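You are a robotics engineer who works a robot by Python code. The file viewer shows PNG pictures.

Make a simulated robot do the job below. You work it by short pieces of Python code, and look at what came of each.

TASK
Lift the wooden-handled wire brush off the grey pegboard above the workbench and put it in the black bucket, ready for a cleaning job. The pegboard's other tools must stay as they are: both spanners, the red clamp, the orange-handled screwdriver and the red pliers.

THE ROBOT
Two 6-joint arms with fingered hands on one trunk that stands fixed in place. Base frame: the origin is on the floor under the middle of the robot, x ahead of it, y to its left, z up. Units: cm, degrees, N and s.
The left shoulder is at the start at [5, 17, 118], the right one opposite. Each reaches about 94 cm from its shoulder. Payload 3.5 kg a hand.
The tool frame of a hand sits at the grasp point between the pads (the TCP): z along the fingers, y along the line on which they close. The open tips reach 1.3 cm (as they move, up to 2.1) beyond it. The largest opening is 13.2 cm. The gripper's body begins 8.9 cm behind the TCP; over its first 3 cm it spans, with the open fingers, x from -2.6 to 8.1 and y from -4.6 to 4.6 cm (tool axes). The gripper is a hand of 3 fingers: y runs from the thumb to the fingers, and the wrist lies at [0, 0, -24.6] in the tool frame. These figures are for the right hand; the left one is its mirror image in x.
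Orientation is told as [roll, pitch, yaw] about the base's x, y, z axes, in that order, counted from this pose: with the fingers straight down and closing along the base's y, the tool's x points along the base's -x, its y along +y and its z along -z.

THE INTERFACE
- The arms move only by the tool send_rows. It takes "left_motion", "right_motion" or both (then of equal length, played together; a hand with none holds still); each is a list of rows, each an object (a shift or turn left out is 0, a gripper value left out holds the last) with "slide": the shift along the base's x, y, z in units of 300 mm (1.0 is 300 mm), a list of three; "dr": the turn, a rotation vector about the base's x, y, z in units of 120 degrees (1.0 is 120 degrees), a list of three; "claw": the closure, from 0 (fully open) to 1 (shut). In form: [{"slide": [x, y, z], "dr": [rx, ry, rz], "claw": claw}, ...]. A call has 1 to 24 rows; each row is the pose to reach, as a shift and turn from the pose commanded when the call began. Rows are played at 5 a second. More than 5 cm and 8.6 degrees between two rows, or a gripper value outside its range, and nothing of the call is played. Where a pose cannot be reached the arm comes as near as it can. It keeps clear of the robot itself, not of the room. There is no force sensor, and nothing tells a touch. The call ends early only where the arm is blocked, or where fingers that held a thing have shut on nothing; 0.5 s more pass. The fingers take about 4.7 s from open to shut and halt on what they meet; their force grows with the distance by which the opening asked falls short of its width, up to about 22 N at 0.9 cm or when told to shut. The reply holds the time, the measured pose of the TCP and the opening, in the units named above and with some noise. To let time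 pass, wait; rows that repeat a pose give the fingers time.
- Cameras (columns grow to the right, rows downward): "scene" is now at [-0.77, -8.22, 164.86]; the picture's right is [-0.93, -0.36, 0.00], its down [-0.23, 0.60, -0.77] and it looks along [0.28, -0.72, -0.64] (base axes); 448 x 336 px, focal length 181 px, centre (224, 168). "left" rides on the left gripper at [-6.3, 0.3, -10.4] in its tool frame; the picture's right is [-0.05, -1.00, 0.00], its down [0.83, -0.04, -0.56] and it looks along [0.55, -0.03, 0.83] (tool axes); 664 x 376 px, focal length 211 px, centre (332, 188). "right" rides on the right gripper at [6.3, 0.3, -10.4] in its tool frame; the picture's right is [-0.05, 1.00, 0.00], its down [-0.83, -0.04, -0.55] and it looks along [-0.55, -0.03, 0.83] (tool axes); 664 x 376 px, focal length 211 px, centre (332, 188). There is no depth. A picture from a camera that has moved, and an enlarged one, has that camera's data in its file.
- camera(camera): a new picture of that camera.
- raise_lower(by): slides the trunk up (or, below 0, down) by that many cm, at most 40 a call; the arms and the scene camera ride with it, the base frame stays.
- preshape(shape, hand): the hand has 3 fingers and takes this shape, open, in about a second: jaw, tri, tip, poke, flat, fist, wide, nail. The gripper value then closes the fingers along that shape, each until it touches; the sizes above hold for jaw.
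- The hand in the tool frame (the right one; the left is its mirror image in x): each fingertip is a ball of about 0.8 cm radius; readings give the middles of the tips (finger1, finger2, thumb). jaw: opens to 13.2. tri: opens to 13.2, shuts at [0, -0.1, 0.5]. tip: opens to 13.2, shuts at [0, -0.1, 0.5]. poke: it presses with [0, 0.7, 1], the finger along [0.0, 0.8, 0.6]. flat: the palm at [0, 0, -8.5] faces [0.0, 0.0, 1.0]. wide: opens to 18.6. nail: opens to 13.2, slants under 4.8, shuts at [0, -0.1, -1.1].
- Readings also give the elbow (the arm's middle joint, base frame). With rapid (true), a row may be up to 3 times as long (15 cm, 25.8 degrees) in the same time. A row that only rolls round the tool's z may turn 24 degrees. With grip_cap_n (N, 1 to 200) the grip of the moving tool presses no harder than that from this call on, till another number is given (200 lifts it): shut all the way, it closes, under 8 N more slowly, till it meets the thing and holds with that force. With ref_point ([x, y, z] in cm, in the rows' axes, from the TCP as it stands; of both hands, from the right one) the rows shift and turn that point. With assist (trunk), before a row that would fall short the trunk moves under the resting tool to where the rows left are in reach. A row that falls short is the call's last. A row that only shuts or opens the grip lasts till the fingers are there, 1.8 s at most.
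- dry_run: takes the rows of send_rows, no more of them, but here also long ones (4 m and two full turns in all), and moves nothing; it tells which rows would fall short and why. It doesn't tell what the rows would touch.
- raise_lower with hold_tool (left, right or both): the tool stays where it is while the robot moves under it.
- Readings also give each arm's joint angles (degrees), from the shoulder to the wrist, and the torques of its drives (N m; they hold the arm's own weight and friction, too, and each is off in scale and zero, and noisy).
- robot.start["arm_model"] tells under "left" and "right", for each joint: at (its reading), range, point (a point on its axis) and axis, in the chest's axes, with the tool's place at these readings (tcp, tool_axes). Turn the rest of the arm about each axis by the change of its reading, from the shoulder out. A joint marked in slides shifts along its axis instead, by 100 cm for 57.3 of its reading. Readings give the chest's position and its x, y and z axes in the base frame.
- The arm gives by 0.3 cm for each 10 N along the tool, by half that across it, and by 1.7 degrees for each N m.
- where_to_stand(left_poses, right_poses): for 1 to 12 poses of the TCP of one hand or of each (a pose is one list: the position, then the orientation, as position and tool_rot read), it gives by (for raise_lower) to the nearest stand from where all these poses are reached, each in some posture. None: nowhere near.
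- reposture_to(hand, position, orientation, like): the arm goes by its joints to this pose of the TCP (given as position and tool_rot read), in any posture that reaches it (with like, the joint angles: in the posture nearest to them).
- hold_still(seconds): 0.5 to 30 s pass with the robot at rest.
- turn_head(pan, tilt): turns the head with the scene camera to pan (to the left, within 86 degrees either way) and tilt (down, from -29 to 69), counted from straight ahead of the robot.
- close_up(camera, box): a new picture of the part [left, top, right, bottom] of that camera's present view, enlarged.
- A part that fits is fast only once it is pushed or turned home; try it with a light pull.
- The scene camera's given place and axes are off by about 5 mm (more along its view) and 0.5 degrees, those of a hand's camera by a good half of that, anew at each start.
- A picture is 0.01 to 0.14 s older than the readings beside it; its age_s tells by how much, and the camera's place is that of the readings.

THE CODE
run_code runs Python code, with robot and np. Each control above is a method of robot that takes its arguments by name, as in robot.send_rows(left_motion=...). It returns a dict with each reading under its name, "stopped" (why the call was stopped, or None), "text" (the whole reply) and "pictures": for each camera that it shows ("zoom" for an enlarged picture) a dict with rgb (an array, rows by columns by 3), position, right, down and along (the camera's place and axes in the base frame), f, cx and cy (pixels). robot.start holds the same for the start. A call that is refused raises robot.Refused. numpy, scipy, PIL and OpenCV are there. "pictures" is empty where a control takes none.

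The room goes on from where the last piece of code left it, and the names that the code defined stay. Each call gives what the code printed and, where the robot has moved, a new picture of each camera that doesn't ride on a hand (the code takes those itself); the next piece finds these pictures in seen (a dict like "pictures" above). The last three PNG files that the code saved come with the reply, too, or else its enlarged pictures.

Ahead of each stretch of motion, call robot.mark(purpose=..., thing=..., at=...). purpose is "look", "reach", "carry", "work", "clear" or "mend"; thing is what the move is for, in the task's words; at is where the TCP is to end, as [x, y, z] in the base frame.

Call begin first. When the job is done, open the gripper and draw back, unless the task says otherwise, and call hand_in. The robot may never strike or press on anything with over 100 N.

Request:
begin()

```text
The code runs in /workdir/runs/start0.
time: 0.0
left_position: [68.3, 16.88, 109.28]
left_tool_rot: [0.0, 0.0, 0.0]
left_opening: 13.22
left_shape: jaw
left_fingertips: [[-1.22, 7.47, 0.54], [1.17, 7.36, 0.52], [-0.07, -7.49, 0.46]]
left_joint angles: [0.0, 104.3, 0.0, 13.3, 0.0, -104.3, 90.0]
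left_joint torques: [0.09, 14.85, -1.14, 7.72, -0.11, -0.02, 0.29]
left_elbow: [58.71, 17.17, 131.32]
right_position: [68.29, -17.01, 107.98]
right_tool_rot: [0.0, -0.1, 0.0]
right_opening: 13.22
right_shape: jaw
right_fingertips: [[1.19, 7.37, 0.54], [-1.18, 7.36, 0.46], [-0.07, -7.57, 0.39]]
right_joint angles: [0.0, 103.1, 0.0, 13.1, 0.0, -103.1, -90.0]
right_joint torques: [0.35, 14.18, -0.75, 4.34, 0.06, -0.06, 0.13]
right_elbow: [58.59, -16.97, 130.44]
trunk travel left (down, up): [-66.5, 4.5]
chest position: [-0.08, 0.02, 117.83]
chest axes: [[1.0, 0.0, -0.0004], [0.0, 1.0, 0.0], [0.0004, 0.0, 1.0]]
head pan, tilt: [-68.9, 39.7]
at 0 s; pictures: scene
```

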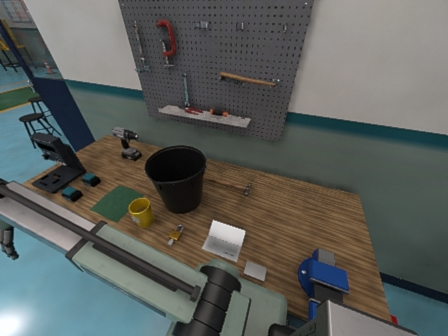

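```python
from PIL import Image
import json
print({k:v for k,v in robot.start.items() if k not in('pictures','text')})
p=robot.start['pictures']['scene']
print({k:v for k,v in p.items() if k!='rgb'})
def save(p,name,scale=1):
    im=Image.fromarray(np.asarray(p['rgb']).astype('uint8'))
    if scale!=1: im=im.resize((int(im.width*scale),int(im.height*scale)),Image.LANCZOS)
    im.save(name)
r=robot.camera(camera='scene'); S0=r['pictures']['scene']; save(S0,'s0.png',3)
r=robot.close_up(camera='scene',box=[110,0,320,150]); Z0=r['pictures']['zoom']; save(Z0,'z0.png')
print({k:v for k,v in Z0.items() if k!='rgb'}, Z0['rgb'].shape)
r=robot.close_up(camera='scene',box=[210,50,290,110]); Z1=r['pictures']['zoom']; save(Z1,'z1.png')
```

```text
{'stopped': None, 'time': 0.0, 'left_position': [68.3, 16.88, 109.28], 'left_tool_rot': [0.0, 0.0, 0.0], 'left_opening': 13.22, 'left_shape': 'jaw', 'left_fingertips': [[-1.22, 7.47, 0.54], [1.17, 7.36, 0.52], [-0.07, -7.49, 0.46]], 'left_joint angles': [0.0, 104.3, 0.0, 13.3, 0.0, -104.3, 90.0], 'left_joint torques': [0.09, 14.85, -1.14, 7.72, -0.11, -0.02, 0.29], 'left_elbow': [58.71, 17.17, 131.32], 'right_position': [68.29, -17.01, 107.98], 'right_tool_rot': [0.0, -0.1, 0.0], 'right_opening': 13.22, 'right_shape': 'jaw', 'right_fingertips': [[1.19, 7.37, 0.54], [-1.18, 7.36, 0.46], [-0.07, -7.57, 0.39]], 'right_joint angles': [0.0, 103.1, 0.0, 13.1, 0.0, -103.1, -90.0], 'right_joint torques': [0.35, 14.18, -0.75, 4.34, 0.06, -0.06, 0.13], 'right_elbow': [58.59, -16.97, 130.44], 'trunk travel left (down, up)': [-66.5, 4.5], 'chest position': [-0.08, 0.02, 117.83], 'chest axes': [[1.0, 0.0, -0.0004], [0.0, 1.0, 0.0], [0.0004, 0.0, 1.0]], 'head pan, tilt': [-68.9, 39.7], 'arm_model': {'left': {'at': [0.0, 104.29, 0.01, 13.33, 0.0, -104.29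, 90.0], 'range': [[-107.0, 107.0], [38.0, 138.0], [0.0, 0.0], [0.0, 16.0], [-164.0, 164.0], [-115.0, 115.0], [-172.0, 172.0]], 'point': [[4.96, 17.0, -12.93], [4.95, 17.0, 0.07], [34.02, 17.0, 7.49], [58.5, 17.0, 13.73], [58.5, 17.0, 13.73], [68.19, 17.0, 16.2], [68.19, 17.0, 9.7]], 'axis': [[-0.0004, 0.0, 1.0], [0.0, -1.0, 0.0], [0.0, 0.0, 0.0], [0.969, 0.0, 0.2472], [-0.969, 0.0, -0.2472], [0.0001, -1.0, 0.0], [-0.0003, 0.0, 1.0]], 'slides': [False, False, False, True, False, False, False], 'tcp': [68.19, 17.0, -8.43], 'tool_axes': [[-1.0, 0.0, -0.0003], [0.0, 1.0, 0.0], [0.0003, 0.0, -1.0]]}, 'right': {'at': [0.0, 103.09, 0.0, 13.11, 0.0, -103.09, -90.0], 'range': [[-107.0, 107.0], [38.0, 138.0], [0.0, 0.0], [0.0, 16.0], [-164.0, 164.0], [-115.0, 115.0], [-172.0, 172.0]], 'point': [[4.96, -17.0, -12.93], [4.95, -17.0, 0.07], [34.17, -17.0, 6.88], [58.41, -17.0, 12.52], [58.41, -17.0, 12.52], [68.15, -17.0, 14.79], [68.15, -17.0, 8.29]], 'axis': [[0.0004, 0.0, -1.0], [0.0, -1.0, 0.0], [0.0, 0.0, 0.0], [0.9739, 0.0, 0.2269], [0.9739, 0.0, 0.2269], [0.0, -1.0, 0.0], [0.0003, 0.0, -1.0]], 'slides': [False, False, False, True, False, False, False], 'tcp': [68.15, -17.0, -9.84], 'tool_axes': [[-1.0, 0.0001, -0.0003], [0.0001, 1.0, 0.0], [0.0003, 0.0, -1.0]]}}}
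{'position': array([ -0.77,  -8.22, 164.86]), 'right': array([-9.332e-01, -3.593e-01,  4.000e-04]), 'down': array([-0.2296,  0.5956, -0.7698]), 'along': array([ 0.2763, -0.7185, -0.6383]), 'f': 180.8, 'cx': 224.0, 'cy': 168.0, 'age_s': 0.023}
{'position': array([ -0.77,  -8.22, 164.86]), 'right': array([-9.332e-01, -3.593e-01,  4.000e-04]), 'down': array([-0.2296,  0.5956, -0.7698]), 'along': array([ 0.2763, -0.7185, -0.6383]), 'f': 385.7, 'cx': 243.2, 'cy': 358.4, 'age_s': 0.023} (336, 448, 3)
at 0 s; pictures: s0.png, z0.png, z1.png
```

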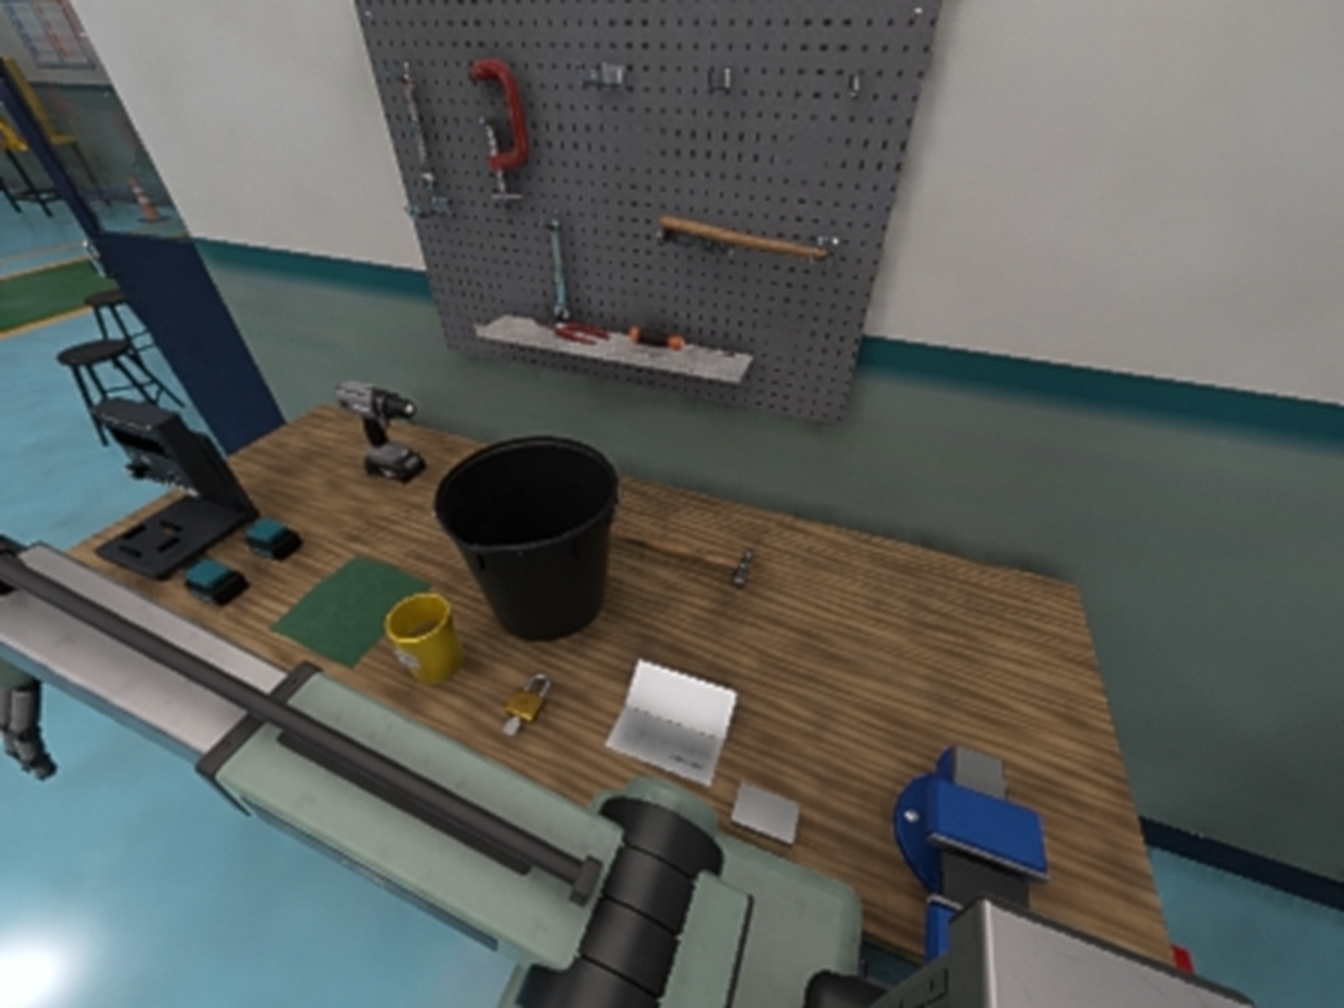

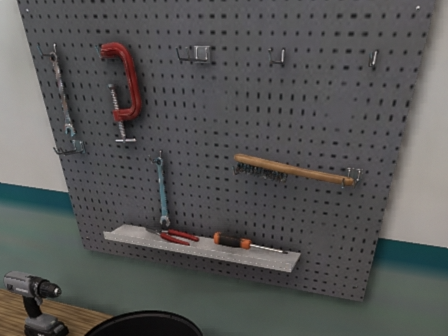

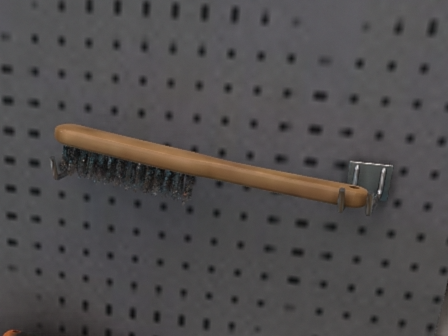

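```python
r=robot.close_up(camera='scene',box=[212,60,256,93]); Z2=r['pictures']['zoom']; save(Z2,'z2.png',2)
r=robot.close_up(camera='scene',box=[248,65,292,98]); Z3=r['pictures']['zoom']; save(Z3,'z3.png',2)
r=robot.camera(camera='right'); R0=r['pictures']['right']; save(R0,'r0.png',2)
print({k:v for k,v in R0.items() if k!='rgb'})
```

```text
{'position': array([ 62.07, -16.71, 118.45]), 'right': array([5.150e-02, 9.986e-01, 6.000e-04]), 'down': array([ 0.8311, -0.0433,  0.5544]), 'along': array([ 0.5537, -0.0281, -0.8322]), 'f': 211.3, 'cx': 332.0, 'cy': 188.0, 'age_s': 0.015}
at 0 s; pictures: z2.png, z3.png, r0.png
```

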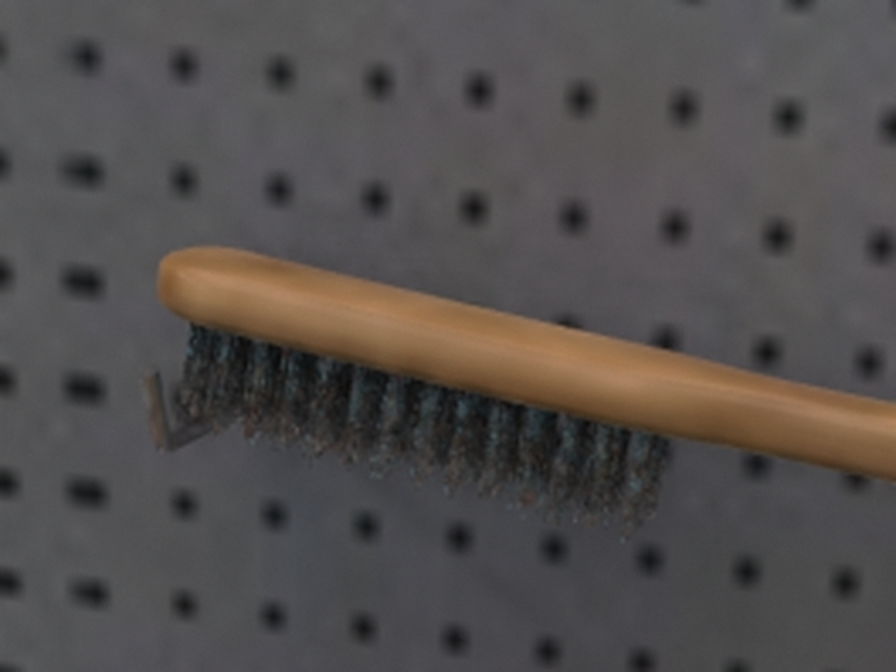

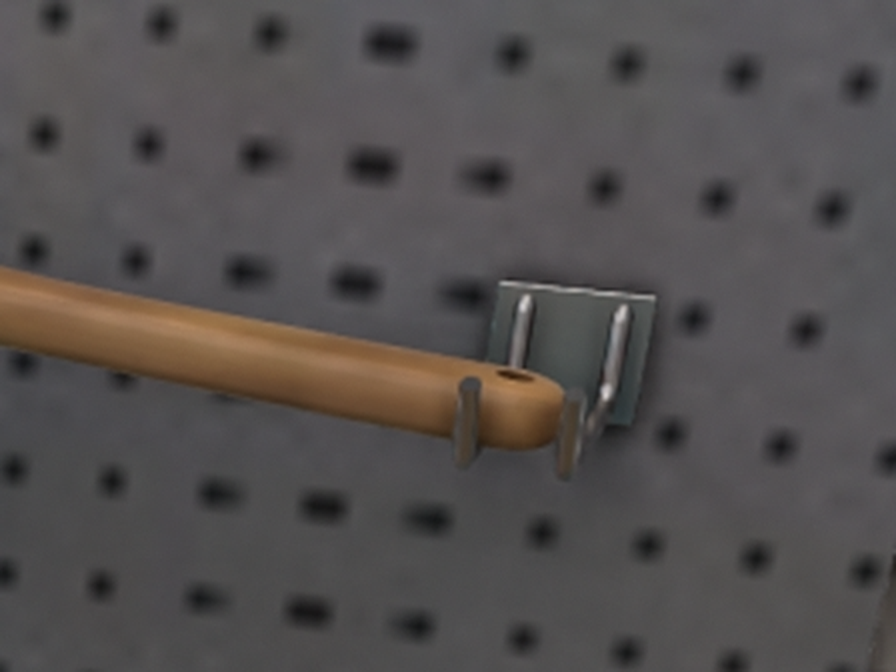

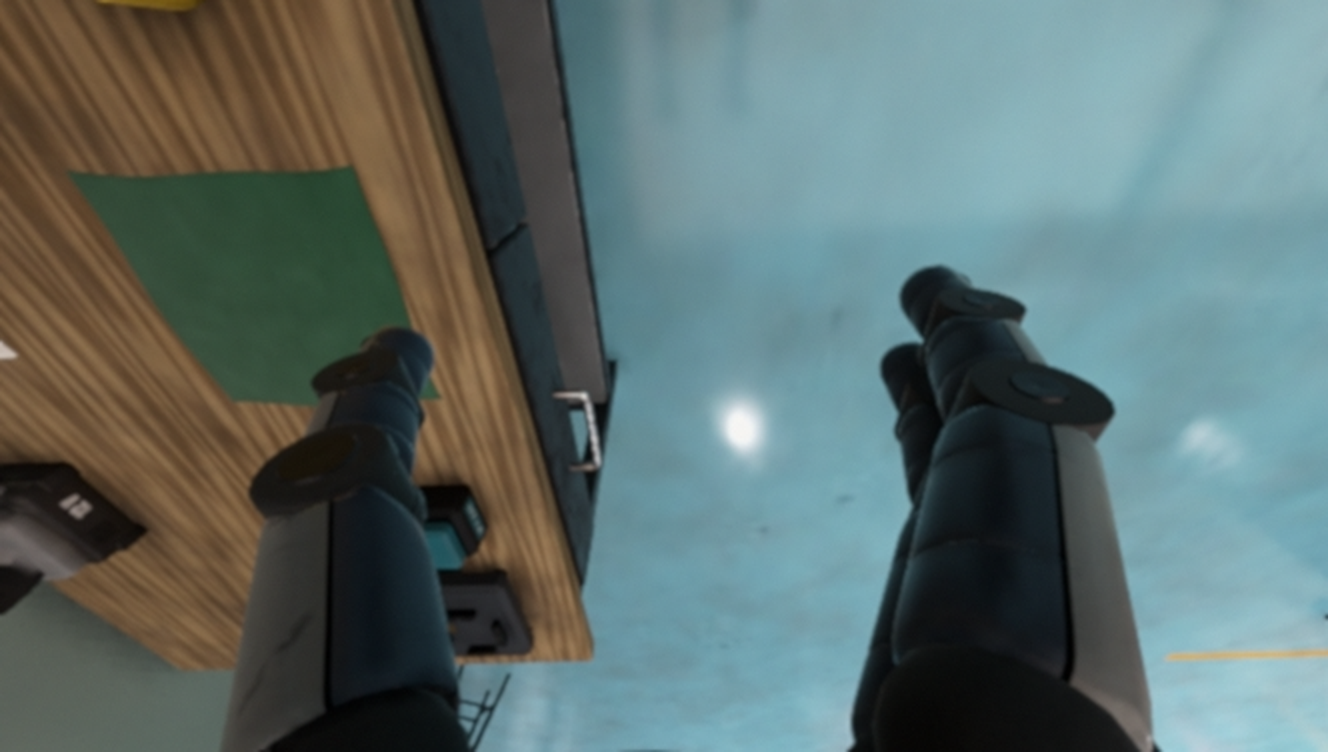

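```python
r=robot.camera(camera='left'); L0=r['pictures']['left']; save(L0,'l0.png',2)
r=robot.close_up(camera='scene',box=[80,170,170,237]); Z4=r['pictures']['zoom']; save(Z4,'z4.png',2)
r=robot.close_up(camera='scene',box=[130,135,230,220]); Z5=r['pictures']['zoom']; save(Z5,'z5.png',2)
print(Z4['rgb'].shape,Z5['rgb'].shape)
```

```text
(336, 448, 3) (336, 448, 3)
at 0 s; pictures: l0.png, z4.png, z5.png
```

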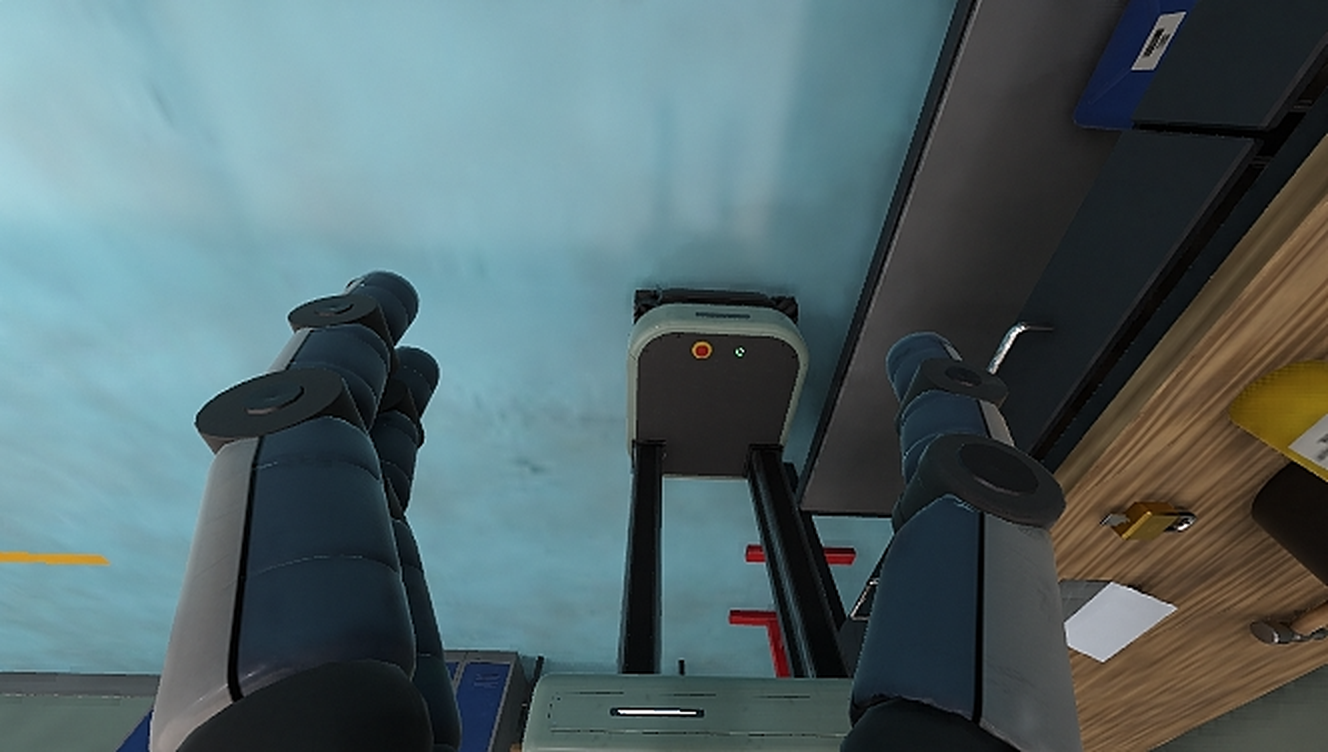

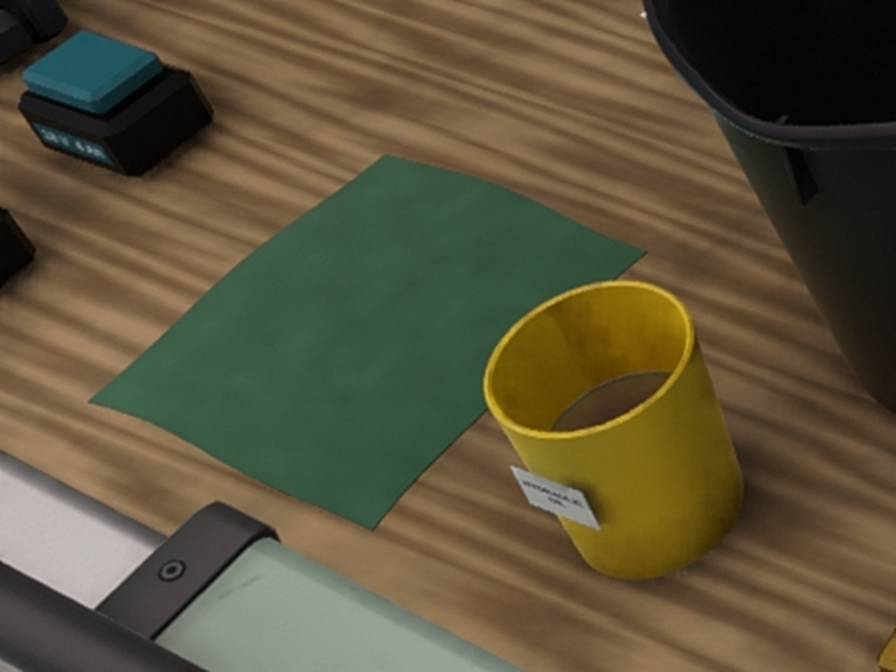

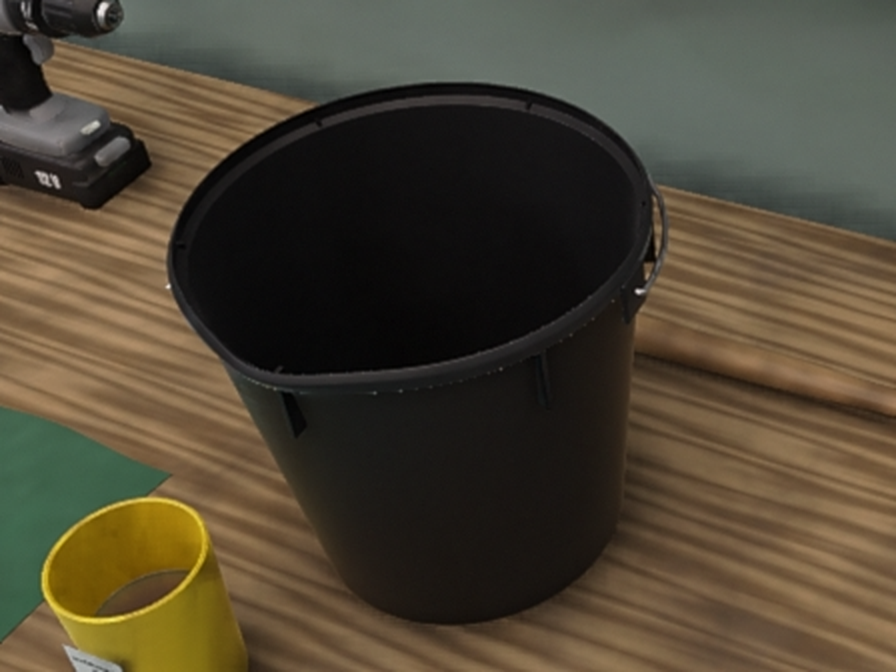

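```python
def ray(p,u,v,s=1):
    d=np.array(p['along'])+np.array(p['right'])*(u/s-p['cx'])/p['f']+np.array(p['down'])*(v/s-p['cy'])/p['f']
    return np.array(p['position'],float),d/np.linalg.norm(d)
def tri(*rays):
    A=np.zeros((3,3));b=np.zeros(3)
    for o,d in rays:
        M=np.eye(3)-np.outer(d,d);A+=M;b+=M@o
    x=np.linalg.solve(A,b)
    return x,[round(float(np.linalg.norm((np.eye(3)-np.outer(d,d))@(x-o))),2) for o,d in rays]
def hit(r,ax,val):
    o,d=r; return o+d*(val-o[ax])/d[ax]
def proj(p,X,s=1):
    d=np.array(X,float)-p['position']; z=d@p['along']
    return np.stack([(d@p['right'])/z*p['f']+p['cx'],(d@p['down'])/z*p['f']+p['cy']],-1)*s
np.set_printoptions(precision=2,suppress=True)
for a,b in [((647,252),(70,172)),((375,529),(353,167)),((90,402),(440,399)),((385,155),(234,401))]:
    print(tri(ray(Z4,*a,2),ray(R0,*b,2)))
```

```text
(array([ 64.46, -55.55,  88.65]), [0.44, 0.44])
(array([ 64.89, -36.54,  88.99]), [0.08, 0.08])
(array([ 81.83, -36.09,  91.08]), [0.27, 0.27])
(array([ 82.69, -55.49,  89.52]), [0.67, 0.67])
at 0 s; pictures: none, as the robot has not moved
```

```python
zt=89.5
for u,v in [(325,405),(1078,585),(640,482),(1165,930)]:
    print(hit(ray(S0,u,v,3),2,zt))
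for u,v in [(55,42),(310,98),(670,188),(896,238)]:
    print(hit(ray(Z5,u,v,2),2,zt))
for u,v in [(180,668),(594,660),(420,0),(55,585)]:
    print('R',hit(ray(R0,u,v,2),2,zt))
print(tri(ray(S0,325,405,3),ray(R0,180,668,2)))
# hammer head / padlock with left cam
print(tri(ray(S0,525,706,3),ray(L0,1145,520,2)))
# board holes
for yb in(-92,-95,-98):
    a=hit(ray(Z2,184,180,2),1,yb);b=hit(ray(Z2,883,244,2),1,yb);c=hit(ray(Z2,184,604,2),1,yb)
    print(yb,a,(b-a)/7,(c-a)/4)
```

```text
[137.71 -98.6   89.5 ]
[-46.46 -98.15  89.5 ]
[ 41.52 -97.78  89.5 ]
[-46.39 -43.23  89.5 ]
[114.31 -98.46  89.5 ]
[ 84.01 -99.1   89.5 ]
[ 45.79 -98.43  89.5 ]
[ 25.06 -98.89  89.5 ]
R [130.87 -94.05  89.5 ]
R [131.57 -30.73  89.5 ]
R [ 57.36 -29.07  89.5 ]
R [108.2  -93.82  89.5 ]
(array([135.51, -98.02,  89.07]), [1.47, 1.47])
(array([ 35.86, -41.15,  88.11]), [0.22, 0.22])
-92 [ 32.89 -92.   147.44] [-2.23  0.   -0.01] [ 0.02  0.   -2.22]
-95 [ 34.09 -95.   146.81] [-2.31 -0.   -0.01] [ 0.02 -0.   -2.3 ]
-98 [ 35.3  -98.   146.19] [-2.39  0.   -0.01] [ 0.03  0.   -2.38]
at 0 s; pictures: none, as the robot has not moved
```

```python
from scipy.optimize import least_squares
rim=[(168,258),(185,205),(240,147),(320,105),(400,86),(470,83),(540,93),(600,120),(640,160),(655,210),(640,268),(600,315),(540,352),(470,378),(400,391),(330,393),(270,386),(215,350),(180,305)]
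foot=[(350,592),(385,613),(440,625),(500,617),(550,596),(590,566),(615,533)]
def circ(P):
    P=np.array(P)[:,:2]
    s=least_squares(lambda c:np.linalg.norm(P-c[:2],axis=1)-c[2],[*P.mean(0)+[1,-3],10]);return s.x,np.abs(s.fun).max()
print('foot',circ([hit(ray(Z5,u,v,2),2,89.3) for u,v in foot]))
for z in range(108,120,2): print(z,circ([hit(ray(Z5,u,v,2),2,z) for u,v in rim]))
r=robot.close_up(camera='scene',box=[370,250,448,310]); Z6=r['pictures']['zoom']; save(Z6,'z6.png',2)
for yb in (-92,-95,-98):
    print(yb,hit(ray(Z2,160,280,2),1,yb),hit(ray(Z3,566,412,2),1,yb),hit(ray(Z2,670,435,2),1,yb),hit(ray(Z2,640,525,2),1,yb))
```

```text
foot (array([ 43.36, -61.32,  10.37]), np.float64(0.07400461833149663))
108 (array([ 48.29, -67.52,  15.77]), np.float64(0.6354664587242222))
110 (array([ 46.56, -65.43,  15.22]), np.float64(0.6131144855835959))
112 (array([ 44.84, -63.34,  14.67]), np.float64(0.5907625116381414))
114 (array([ 43.11, -61.26,  14.11]), np.float64(0.5684105379038815))
116 (array([ 41.38, -59.17,  13.56]), np.float64(0.5460585637830242))
118 (array([ 39.66, -57.09,  13.  ]), np.float64(0.523706589352507))
-92 [ 33.49 -92.   145.4 ] [  7.96 -92.   142.97] [ 21.54 -92.   143.27] [ 22.09 -92.   141.37]
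-95 [ 34.71 -95.   144.71] [  8.28 -95.   142.19] [ 22.34 -95.   142.5 ] [ 22.9  -95.   140.53]
-98 [ 35.94 -98.   144.01] [  8.59 -98.   141.41] [ 23.14 -98.   141.73] [ 23.72 -98.   139.69]
at 0 s; pictures: z6.png
```

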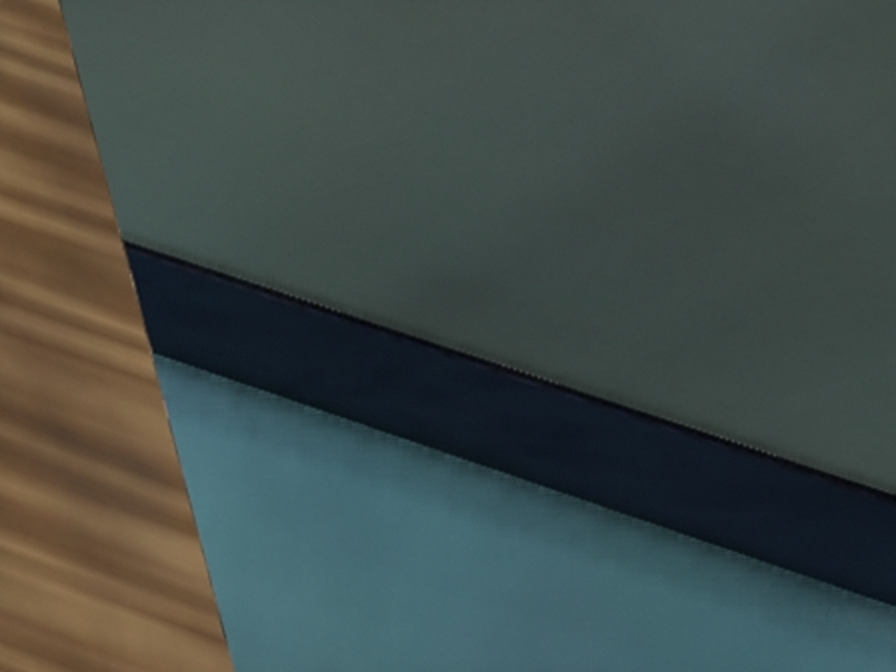

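```python
print(hit(ray(Z6,154,352,2),2,0),hit(ray(Z6,890,603,2),2,0))
from scipy.spatial.transform import Rotation as Rot, Slerp
AM=robot.start['arm_model']['right']
R00=np.diag([-1.,1,-1])
def rpy2R(r): return Rot.from_euler('xyz',r,degrees=True).as_matrix()@R00
def R2rpy(R): return Rot.from_matrix(R@R00.T).as_euler('xyz',degrees=True)
chest=np.array([0,0,117.83])
def fk(q,ch=None):
    ch=chest if ch is None else ch
    T=np.eye(4);pts=[]
    for i in range(7):
        a=np.array(AM['axis'][i]);p=np.array(AM['point'][i]);d=q[i]-AM['at'][i];M=np.eye(4)
        if AM['slides'][i]: M[:3,3]=a*d*100/57.3
        elif np.linalg.norm(a)>0:
            Rm=Rot.from_rotvec(a/np.linalg.norm(a)*np.radians(d)).as_matrix();M[:3,:3]=Rm;M[:3,3]=p-Rm@p
        T=T@M;pts.append(T[:3,:3]@p+T[:3,3]+ch)
    return T[:3,:3]@np.array(AM['tcp'])+T[:3,3]+ch,T[:3,:3]@np.array(AM['tool_axes']).T,pts
def ik(P,R,q0,ch=None):
    def f(q):
        p,r,_=fk(q,ch);return np.r_[p-P,Rot.from_matrix(r@R.T).as_rotvec()*30,q[2],1e-4*(q-q0)]
    s=least_squares(f,np.array(q0,float));return s.x
def frame(z,x):
    z=np.array(z,float);z/=np.linalg.norm(z);x=np.array(x,float);x-=z*(x@z);x/=np.linalg.norm(x);return np.c_[x,np.cross(z,x),z]
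q0=np.array(robot.start['right_joint angles'])
print(fk(q0)[:2])
for xs in (-1,1):
    Rg=frame([0,-1,0],[xs,0,0])
    for seed in ([80,112,0,10,0,-25,-90],[80,112,0,10,0,-25,0],[80,112,0,10,0,-25,90],[80,112,0,10,150,25,0]):
        print(xs,ik(np.array([19,-92,144]),Rg,np.array(seed,float)),ik(np.array([19,-78,144]),Rg,np.array(seed,float)))
```

```text
[-101.07 -105.05    0.  ] [-143.05 -105.16    0.  ]
(array([ 68.13, -17.  , 108.  ]), array([[-1.,  0.,  0.],
       [ 0.,  1.,  0.],
       [-0., -0., -1.]]))
-1 [  74.4   116.52   -0.      9.42  -32.01  -30.47 -151.71] [  68.86  123.79   -0.      2.81  -34.8   -39.18 -151.71]
-1 [  74.4   116.52   -0.      9.42  -32.01  -30.47 -151.71] [  68.86  123.79   -0.      2.81  -34.8   -39.18 -151.71]
-1 [ 74.4  116.52  -0.     9.42 -32.01 -30.47 208.29] [ 68.86 123.79   0.     2.81 -34.8  -39.18 208.29]
-1 [ 74.4  116.52   0.     9.42 147.99  30.49  28.29] [ 68.86 123.79  -0.     2.81 145.2   39.19  28.29]
1 [ 74.41 116.52  -0.     9.42 -31.99 -30.47  28.27] [ 68.88 123.79   0.     2.81 -34.78 -39.17  28.27]
1 [ 74.41 116.52   0.     9.42 -31.99 -30.47  28.27] [ 68.88 123.79   0.     2.81 -34.78 -39.17  28.27]
1 [ 74.41 116.52   0.     9.42 -31.99 -30.47  28.27] [ 68.88 123.79   0.     2.81 -34.78 -39.17  28.27]
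1 [  74.41  116.52    0.      9.42  148.01   30.48 -151.73] [  68.88  123.79   -0.      2.81  145.22   39.18 -151.73]
at 0 s; pictures: none, as the robot has not moved
```

```python
BC=np.array([43.3,-61.3])
for az in (0,10,20,30):
  for tilt in (25,35):
    h=np.array([np.cos(np.radians(az)),np.sin(np.radians(az)),0]);t=np.radians(tilt)
    Rp=frame(-h*np.sin(t)+[0,0,-np.cos(t)],-h)
    P=np.r_[BC,102]-3*h
    q=ik(P,Rp,np.array([45,95,0,11,0,-100,-150.]));print(az,tilt,q,fk(q)[2][5])
def rows_from(poses,P0,R0_,claws=None):
    rows=[]
    for i,(P,R) in enumerate(poses):
        d={'slide':((P-P0)/30).tolist(),'dr':(np.degrees(Rot.from_matrix(R@R0_.T).as_rotvec())/120).tolist()}
        if claws is not None: d['claw']=float(claws[i])
        rows.append(d)
    return rows
def steps(poses,P0,R0_):
    L=[(P0,R0_)]+list(poses)
    return np.array([[np.linalg.norm(b[0]-a[0]),np.degrees(Rot.from_matrix(b[1]@a[1].T).magnitude())] for a,b in zip(L,L[1:])])
Pc=np.array(robot.start['right_position']);Rc=rpy2R([0,0,0])
tl=np.radians(5)
Rpre=frame([np.sin(np.radians(6)),-np.cos(np.radians(6)),0],[-np.cos(tl),0,-np.sin(tl)])
Ppre=np.array([19,-86,142.])
qpre=ik(Ppre,Rpre,np.array([74,116,0,9,-32,-30,-152.]));print(qpre, ik(np.array([20,-100,142.]),Rpre,qpre))
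def qpath(s):
    e=1-(1-s)**1.8
    w=np.array([s,e,0,s,s,e,s]);return q0+(qpre-q0)*w
ss=np.linspace(0,1,400);F=[fk(qpath(s))[:2] for s in ss]
st=steps(F[1:],*F[0]);c=np.r_[0,np.cumsum(np.maximum(st[:,0]/5,st[:,1]/8.6))];print(c[-1])
for s in np.linspace(0,1,11):
    P,R,_=fk(qpath(s));print(P,R2rpy(R),min((P+R@[0,8,1])[2],(P+R@[0,-8,1])[2]).round(1))
```

```text
0 25 [  44.07   95.74    0.     12.61  -18.66 -113.14 -138.82] [ 50.72 -61.3  124.32]
0 35 [  41.84   93.66    0.     14.06  -25.86 -118.62 -139.33] [ 54.43 -61.3  122.17]
10 25 [  43.3    95.83    0.     12.06  -21.17 -110.09 -148.14] [ 50.6  -60.01 124.32]
10 35 [  40.67   93.74   -0.     13.26  -29.23 -114.61 -148.11] [ 54.26 -59.37 122.17]
20 25 [  42.67   95.93    0.     11.43  -23.09 -106.67 -157.28] [ 50.27 -58.77 124.32]
20 35 [  39.68   93.84   -0.     12.35  -31.84 -110.11 -156.53] [ 53.76 -57.49 122.17]
30 25 [  42.2    96.05    0.     10.75  -24.4  -102.95 -166.31] [ 49.72 -57.59 124.32]
30 35 [  38.91   93.95    0.     11.35  -33.7  -105.21 -164.72] [ 52.94 -55.74 122.17]
[  75.53  117.67    0.      5.67  -17.78  -28.83 -159.31] [  77.95  111.94    0.     12.88  -15.83  -22.72 -160.35]
21.61769336757231
[ 68.13 -17.   108.  ] [ 0.   -0.02 -0.01] 107.0
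[ 72.   -26.66 111.3 ] [ -3.65 -15.03  -0.39] 109.8
[ 73.42 -37.03 115.67] [-11.36 -27.53   1.33] 113.4
[ 72.21 -47.38 120.59] [-23.37 -36.47   6.02] 117.3
[ 68.54 -57.04 125.61] [-38.75 -40.87  13.1 ] 121.2
[ 62.81 -65.53 130.33] [-54.64 -40.46  19.92] 124.9
[ 55.51 -72.56 134.47] [-68.01 -36.21  23.65] 128.2
[ 47.13 -78.05 137.84] [-77.81 -29.58  23.4 ] 130.9
[ 38.07 -82.04 140.29] [-84.39 -21.77  19.78] 132.8
[ 28.64 -84.65 141.73] [-88.37 -13.48  13.71] 133.9
[ 19. -86. 142.] [-90.    -5.03   6.  ] 134.0
at 0 s; pictures: none, as the robot has not moved
```

```python
N=24
vel=np.ones(N);vel[0]=.5;vel[-1]=.45;vel[-2]=.85
u=np.cumsum(vel)/vel.sum()
sv=np.interp(u*c[-1],c,ss)
poses=[fk(qpath(s))[:2] for s in sv];poses[-1]=(Ppre,Rpre)
print(steps(poses,Pc,Rc).max(0))
rows=rows_from(poses,Pc,Rc,np.linspace(0,0.45,N))
d=robot.dry_run(right_motion=rows);print(d['text'])
```

```text
[4.74 6.76]
every row is in reach
right fingertips at the last pose, as now bent (base frame): [[18.4, -86.5, 134.6], [20.8, -86.3, 134.8], [18.3, -86.5, 149.5]]
at 0 s; pictures: scene
```

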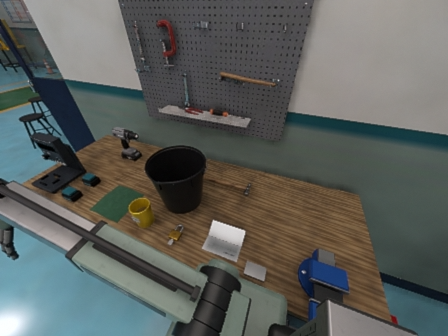

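```python
robot.mark(purpose='reach',thing='wooden-handled wire brush',at=Ppre.tolist())
def show(r):
    for k in ['stopped','time','right_position','right_tool_rot','right_opening','right_fingertips','right_joint angles','right_joint torques','chest position']: print(k,r.get(k))
r=robot.send_rows(right_motion=rows);show(r);print(r['text'][:300])
Pc,Rc=Ppre.copy(),Rpre.copy()
R1=robot.camera(camera='right')['pictures']['right'];save(R1,'r1.png',2)
S1=robot.camera(camera='scene')['pictures']['scene'];save(S1,'s1.png',3)
print({k:v for k,v in R1.items() if k!='rgb'})
```

```text
stopped None
time 6.0
right_position [18.89, -86.16, 141.88]
right_tool_rot [-90.1, -4.9, 6.0]
right_opening 7.33
right_fingertips [[1.2, 4.48, 0.55], [-1.17, 4.35, 0.54], [0.02, -4.49, 0.5]]
right_joint angles [75.7, 117.6, 0.0, 5.6, -17.7, -28.6, -159.4]
right_joint torques [0.01, 11.61, -0.75, 10.2, -0.11, 0.89, 0.08]
chest position [0.05, 0.11, 117.89]
time: 6.0
left_position: [68.12, 16.89, 109.38]
left_tool_rot: [0.0, 0.0, 0.0]
left_opening: 13.22
left_shape: jaw
left_fingertips: [[-1.22, 7.47, 0.54], [1.17, 7.36, 0.52], [-0.07, -7.49, 0.46]]
left_joint angles: [0.0, 104.3, 0.0, 13.3, 0.0, -104.3, 90.0]
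left_joint torques: [-0.28, 13.85, -0.67, 
{'position': array([ 11.76, -76.42, 140.98]), 'right': array([ 0.14,  0.01, -0.99]), 'down': array([0.76, 0.64, 0.11]), 'along': array([ 0.63, -0.77,  0.08]), 'f': 211.3, 'cx': 332.0, 'cy': 188.0, 'age_s': 0.04}
at 6 s; pictures: scene, r1.png, s1.png
```

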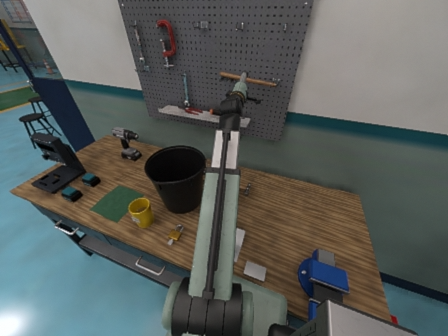

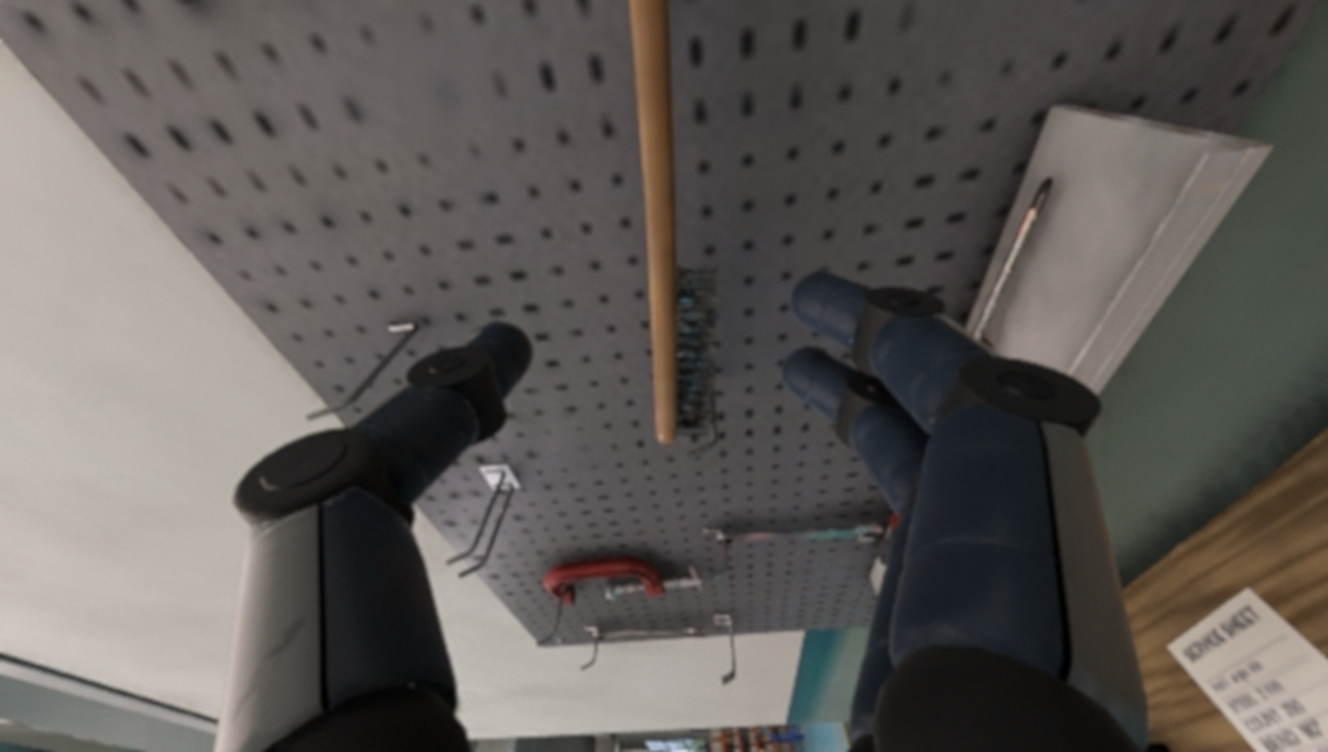

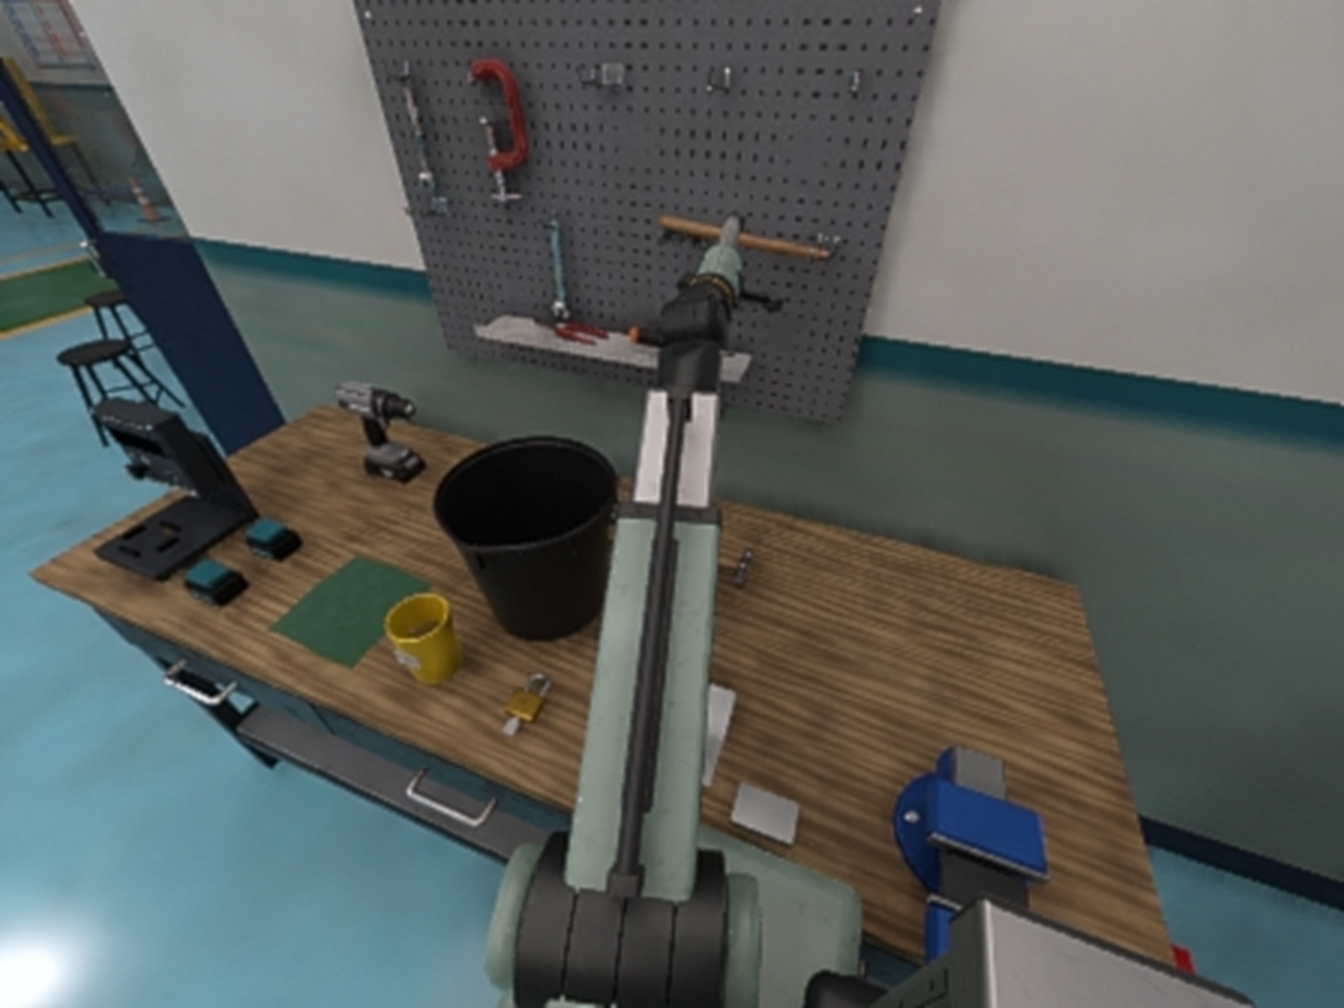

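```python
ZA=robot.close_up(camera='right',box=[240,120,450,240])['pictures']['zoom'];save(ZA,'za.png',2)
ZB=robot.close_up(camera='right',box=[220,0,460,136])['pictures']['zoom'];save(ZB,'zb.png',2)
ZC=robot.close_up(camera='scene',box=[195,60,305,142])['pictures']['zoom'];save(ZC,'zc.png',2)
```

```text
at 6 s; pictures: za.png, zb.png, zc.png
```

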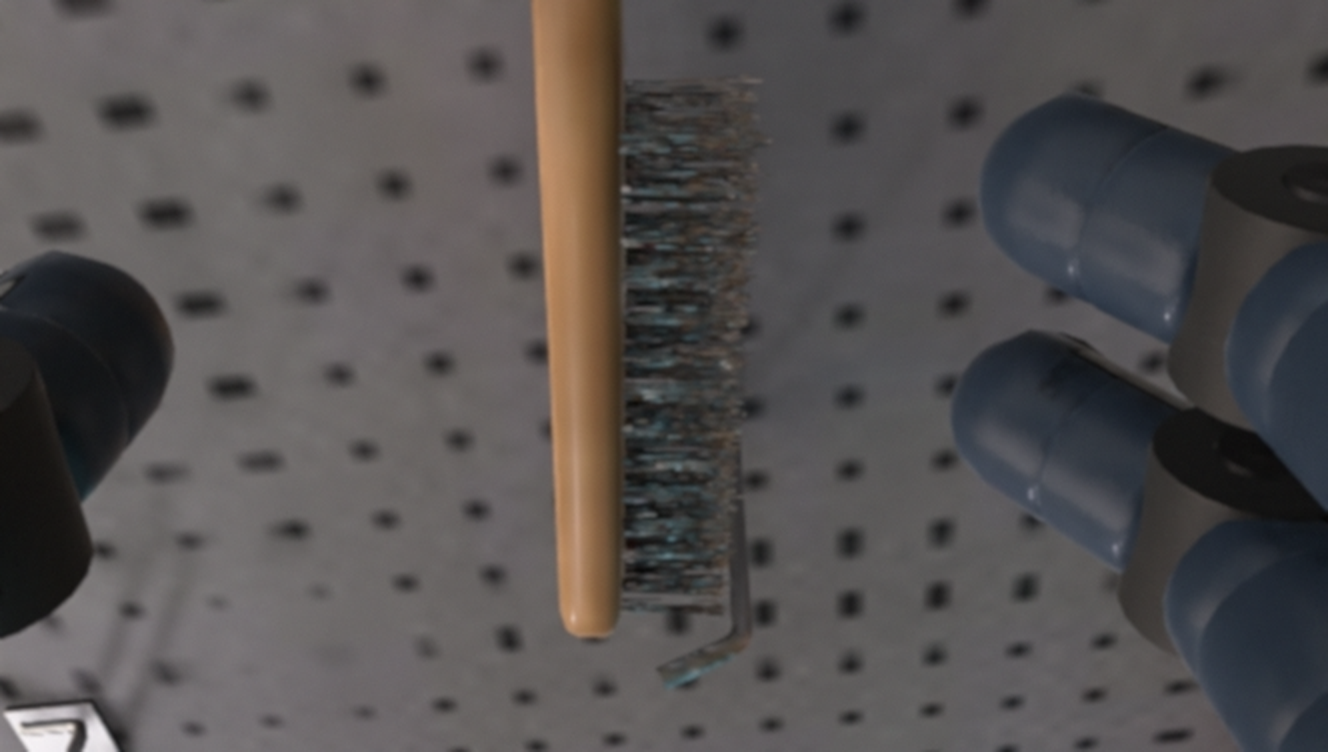

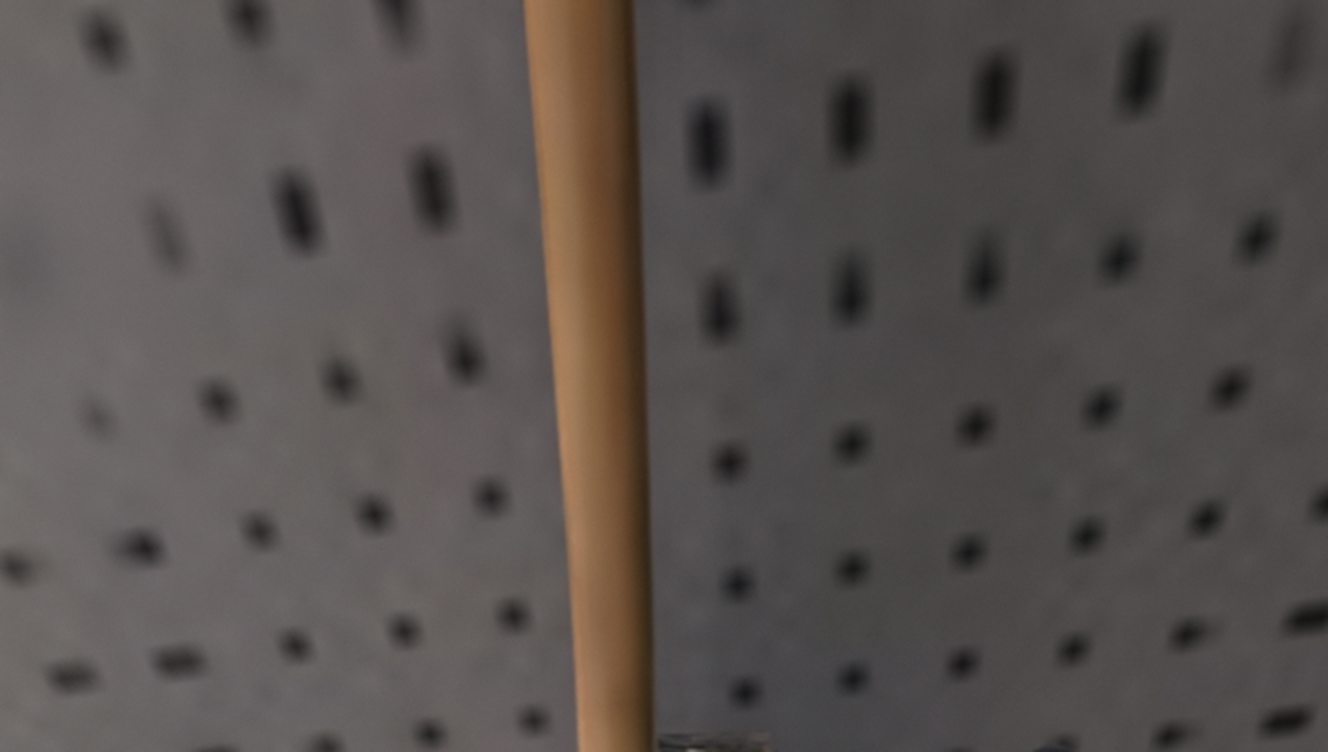

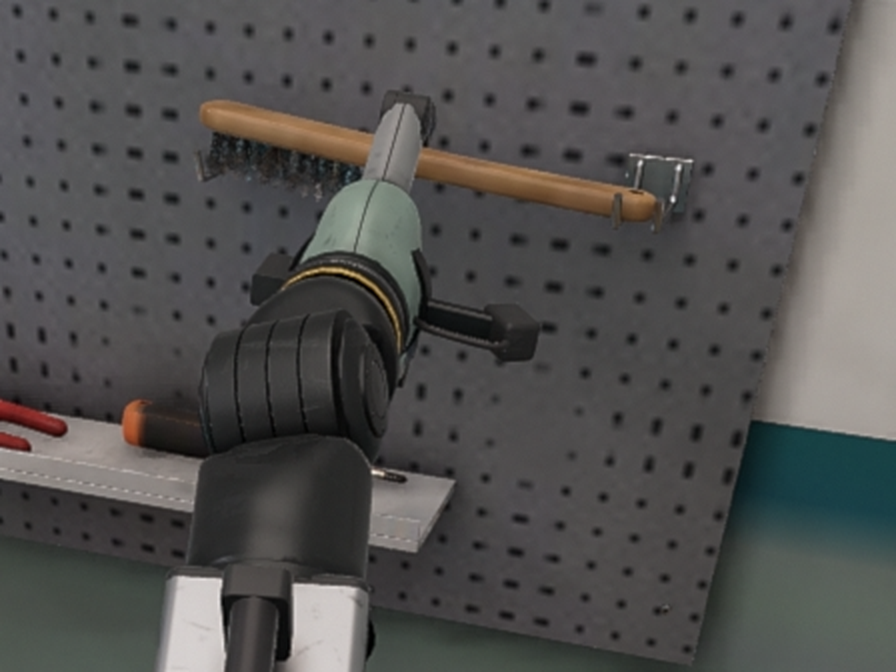

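```python
print('hook tip',tri(ray(Z2,151,373,2),ray(ZA,662,680,2)))
print('hook bend',tri(ray(Z2,166,444,2),ray(ZA,742,642,2)))
print('head front corner',tri(ray(Z2,163,290,2),ray(ZA,590,634,2)))
print('bristle start back root',tri(ray(Z2,672,425,2),ray(ZA,622,82,2)))
print('bristle end front root',tri(ray(Z2,190,322,2),ray(ZA,620,610,2)))
print('shelf front corner',tri(ray(ZC,415,551,2),ray(R1,1270,148,2)))
print('shelf back corner',tri(ray(ZC,455,481,2),ray(R1,1052,106,2)))
print('driver tip',tri(ray(ZC,406,479,2),ray(R1,1049,178,2)))
for yb in (-102,-103,-104,-105):
    a=hit(ray(ZB,218,401,2),1,yb);b=hit(ray(ZB,1257,239,2),1,yb);print(yb,a,(b-a)/8)
    a=hit(ray(Z2,184,180,2),1,yb);b=hit(ray(Z2,883,244,2),1,yb);print('   ',a,(b-a)/7)
# handle axis from two planes
def plane(r1,r2):
    n=np.cross(r1[1],r2[1]);n/=np.linalg.norm(n);return n,n@r1[0]
n1,d1=plane(ray(Z2,200,284,2),ray(Z3,520,408,2));n2,d2=plane(ray(ZB,580,0,2),ray(ZA,588,600,2))
for x in (9,15,20,25,35):
    yz=np.linalg.solve([n1[1:],n2[1:]],[d1-n1[0]*x,d2-n2[0]*x]);print(x,yz)
for yb in (-98,-99.5):
  for v,(a,b) in [(0,(526,634)),(400,(557,646)),(700,(578,654))]:
    print(yb,hit(ray(ZB,a,v,2),1,yb),hit(ray(ZB,b,v,2),1,yb))
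print(proj(ZC,R1['position'],2))
```

```text
hook tip (array([ 35.42, -95.95, 142.35]), [0.12, 0.12])
hook bend (array([ 35.47, -96.9 , 140.5 ]), [0.18, 0.18])
head front corner (array([ 35.74, -97.73, 143.89]), [0.03, 0.03])
bristle start back root (array([  23.67, -101.16,  141.35]), [0.33, 0.33])
bristle end front root (array([ 35.17, -97.92, 143.14]), [0.04, 0.04])
shelf front corner (array([ 18.42, -91.82, 121.34]), [0.74, 0.74])
shelf back corner (array([ 18.03, -99.95, 122.74]), [0.75, 0.75])
driver tip (array([ 21.13, -99.02, 122.51]), [0.82, 0.82])
-102 [  15.61 -102.    149.15] [ 0.01  0.   -2.45]
    [  36.91 -102.    145.36] [-2.5   0.   -0.02]
-103 [  15.76 -103.    149.46] [ 0.02  0.   -2.55]
    [  37.31 -103.    145.15] [-2.52  0.   -0.02]
-104 [  15.91 -104.    149.78] [ 0.02  0.   -2.64]
    [  37.71 -104.    144.94] [-2.55  0.   -0.02]
-105 [  16.06 -105.    150.1 ] [ 0.02  0.   -2.74]
    [  38.11 -105.    144.73] [-2.58  0.   -0.02]
9 [-99.28 140.98]
15 [-99.11 141.65]
20 [-98.98 142.2 ]
25 [-98.84 142.75]
35 [-98.57 143.86]
-98 [ 10.86 -98.   141.92] [ 11.06 -98.   140.44]
-98 [ 15.78 -98.   142.35] [ 15.98 -98.   140.89]
-98 [ 20.94 -98.   142.84] [ 21.15 -98.   141.38]
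-99.5 [ 10.79 -99.5  141.99] [ 11.01 -99.5  140.41]
-99.5 [ 16.06 -99.5  142.44] [ 16.28 -99.5  140.89]
-99.5 [ 21.58 -99.5  142.97] [ 21.8  -99.5  141.41]
[512.55 334.83]
at 6 s; pictures: none, as the robot has not moved
```

```python
def line(P0,R0_,P1,R1_,N):
    sl=Slerp([0,1],Rot.from_matrix([R0_,R1_]));t=np.arange(1,N+1)/N;t=t*t*(3-2*t)
    return [(P0+(P1-P0)*s,sl(s).as_matrix()) for s in t]
Pg=np.array([19.5,-98.7,142.1]);Rg=Rpre
robot.mark(purpose='reach',thing='wooden-handled wire brush',at=Pg.tolist())
poses=line(Pc,Rc,Pg,Rg,7)
r=robot.send_rows(right_motion=rows_from(poses,Pc,Rc,np.linspace(.48,.66,7)));show(r);Pc,Rc=Pg.copy(),Rg.copy()
R2=robot.camera(camera='right')['pictures']['right'];save(R2,'r2.png',2)
ZD=robot.close_up(camera='right',box=[190,130,490,376])['pictures']['zoom'];save(ZD,'zd.png',2)
ZE=robot.close_up(camera='scene',box=[210,55,290,115])['pictures']['zoom'];save(ZE,'ze.png',2)
```

```text
stopped None
time 8.0
right_position [19.63, -98.69, 142.18]
right_tool_rot [-90.1, -4.9, 6.0]
right_opening 4.44
right_fingertips [[1.25, 3.12, 0.62], [-1.19, 3.11, 0.54], [0.04, -3.08, 0.36]]
right_joint angles [78.2, 112.5, 0.0, 12.1, -15.1, -23.1, -161.1]
right_joint torques [0.35, 13.97, -0.68, 8.01, -0.09, 1.01, 0.1]
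chest position [0.06, 0.1, 117.89]
at 8 s; pictures: scene, r2.png, zd.png, ze.png
```

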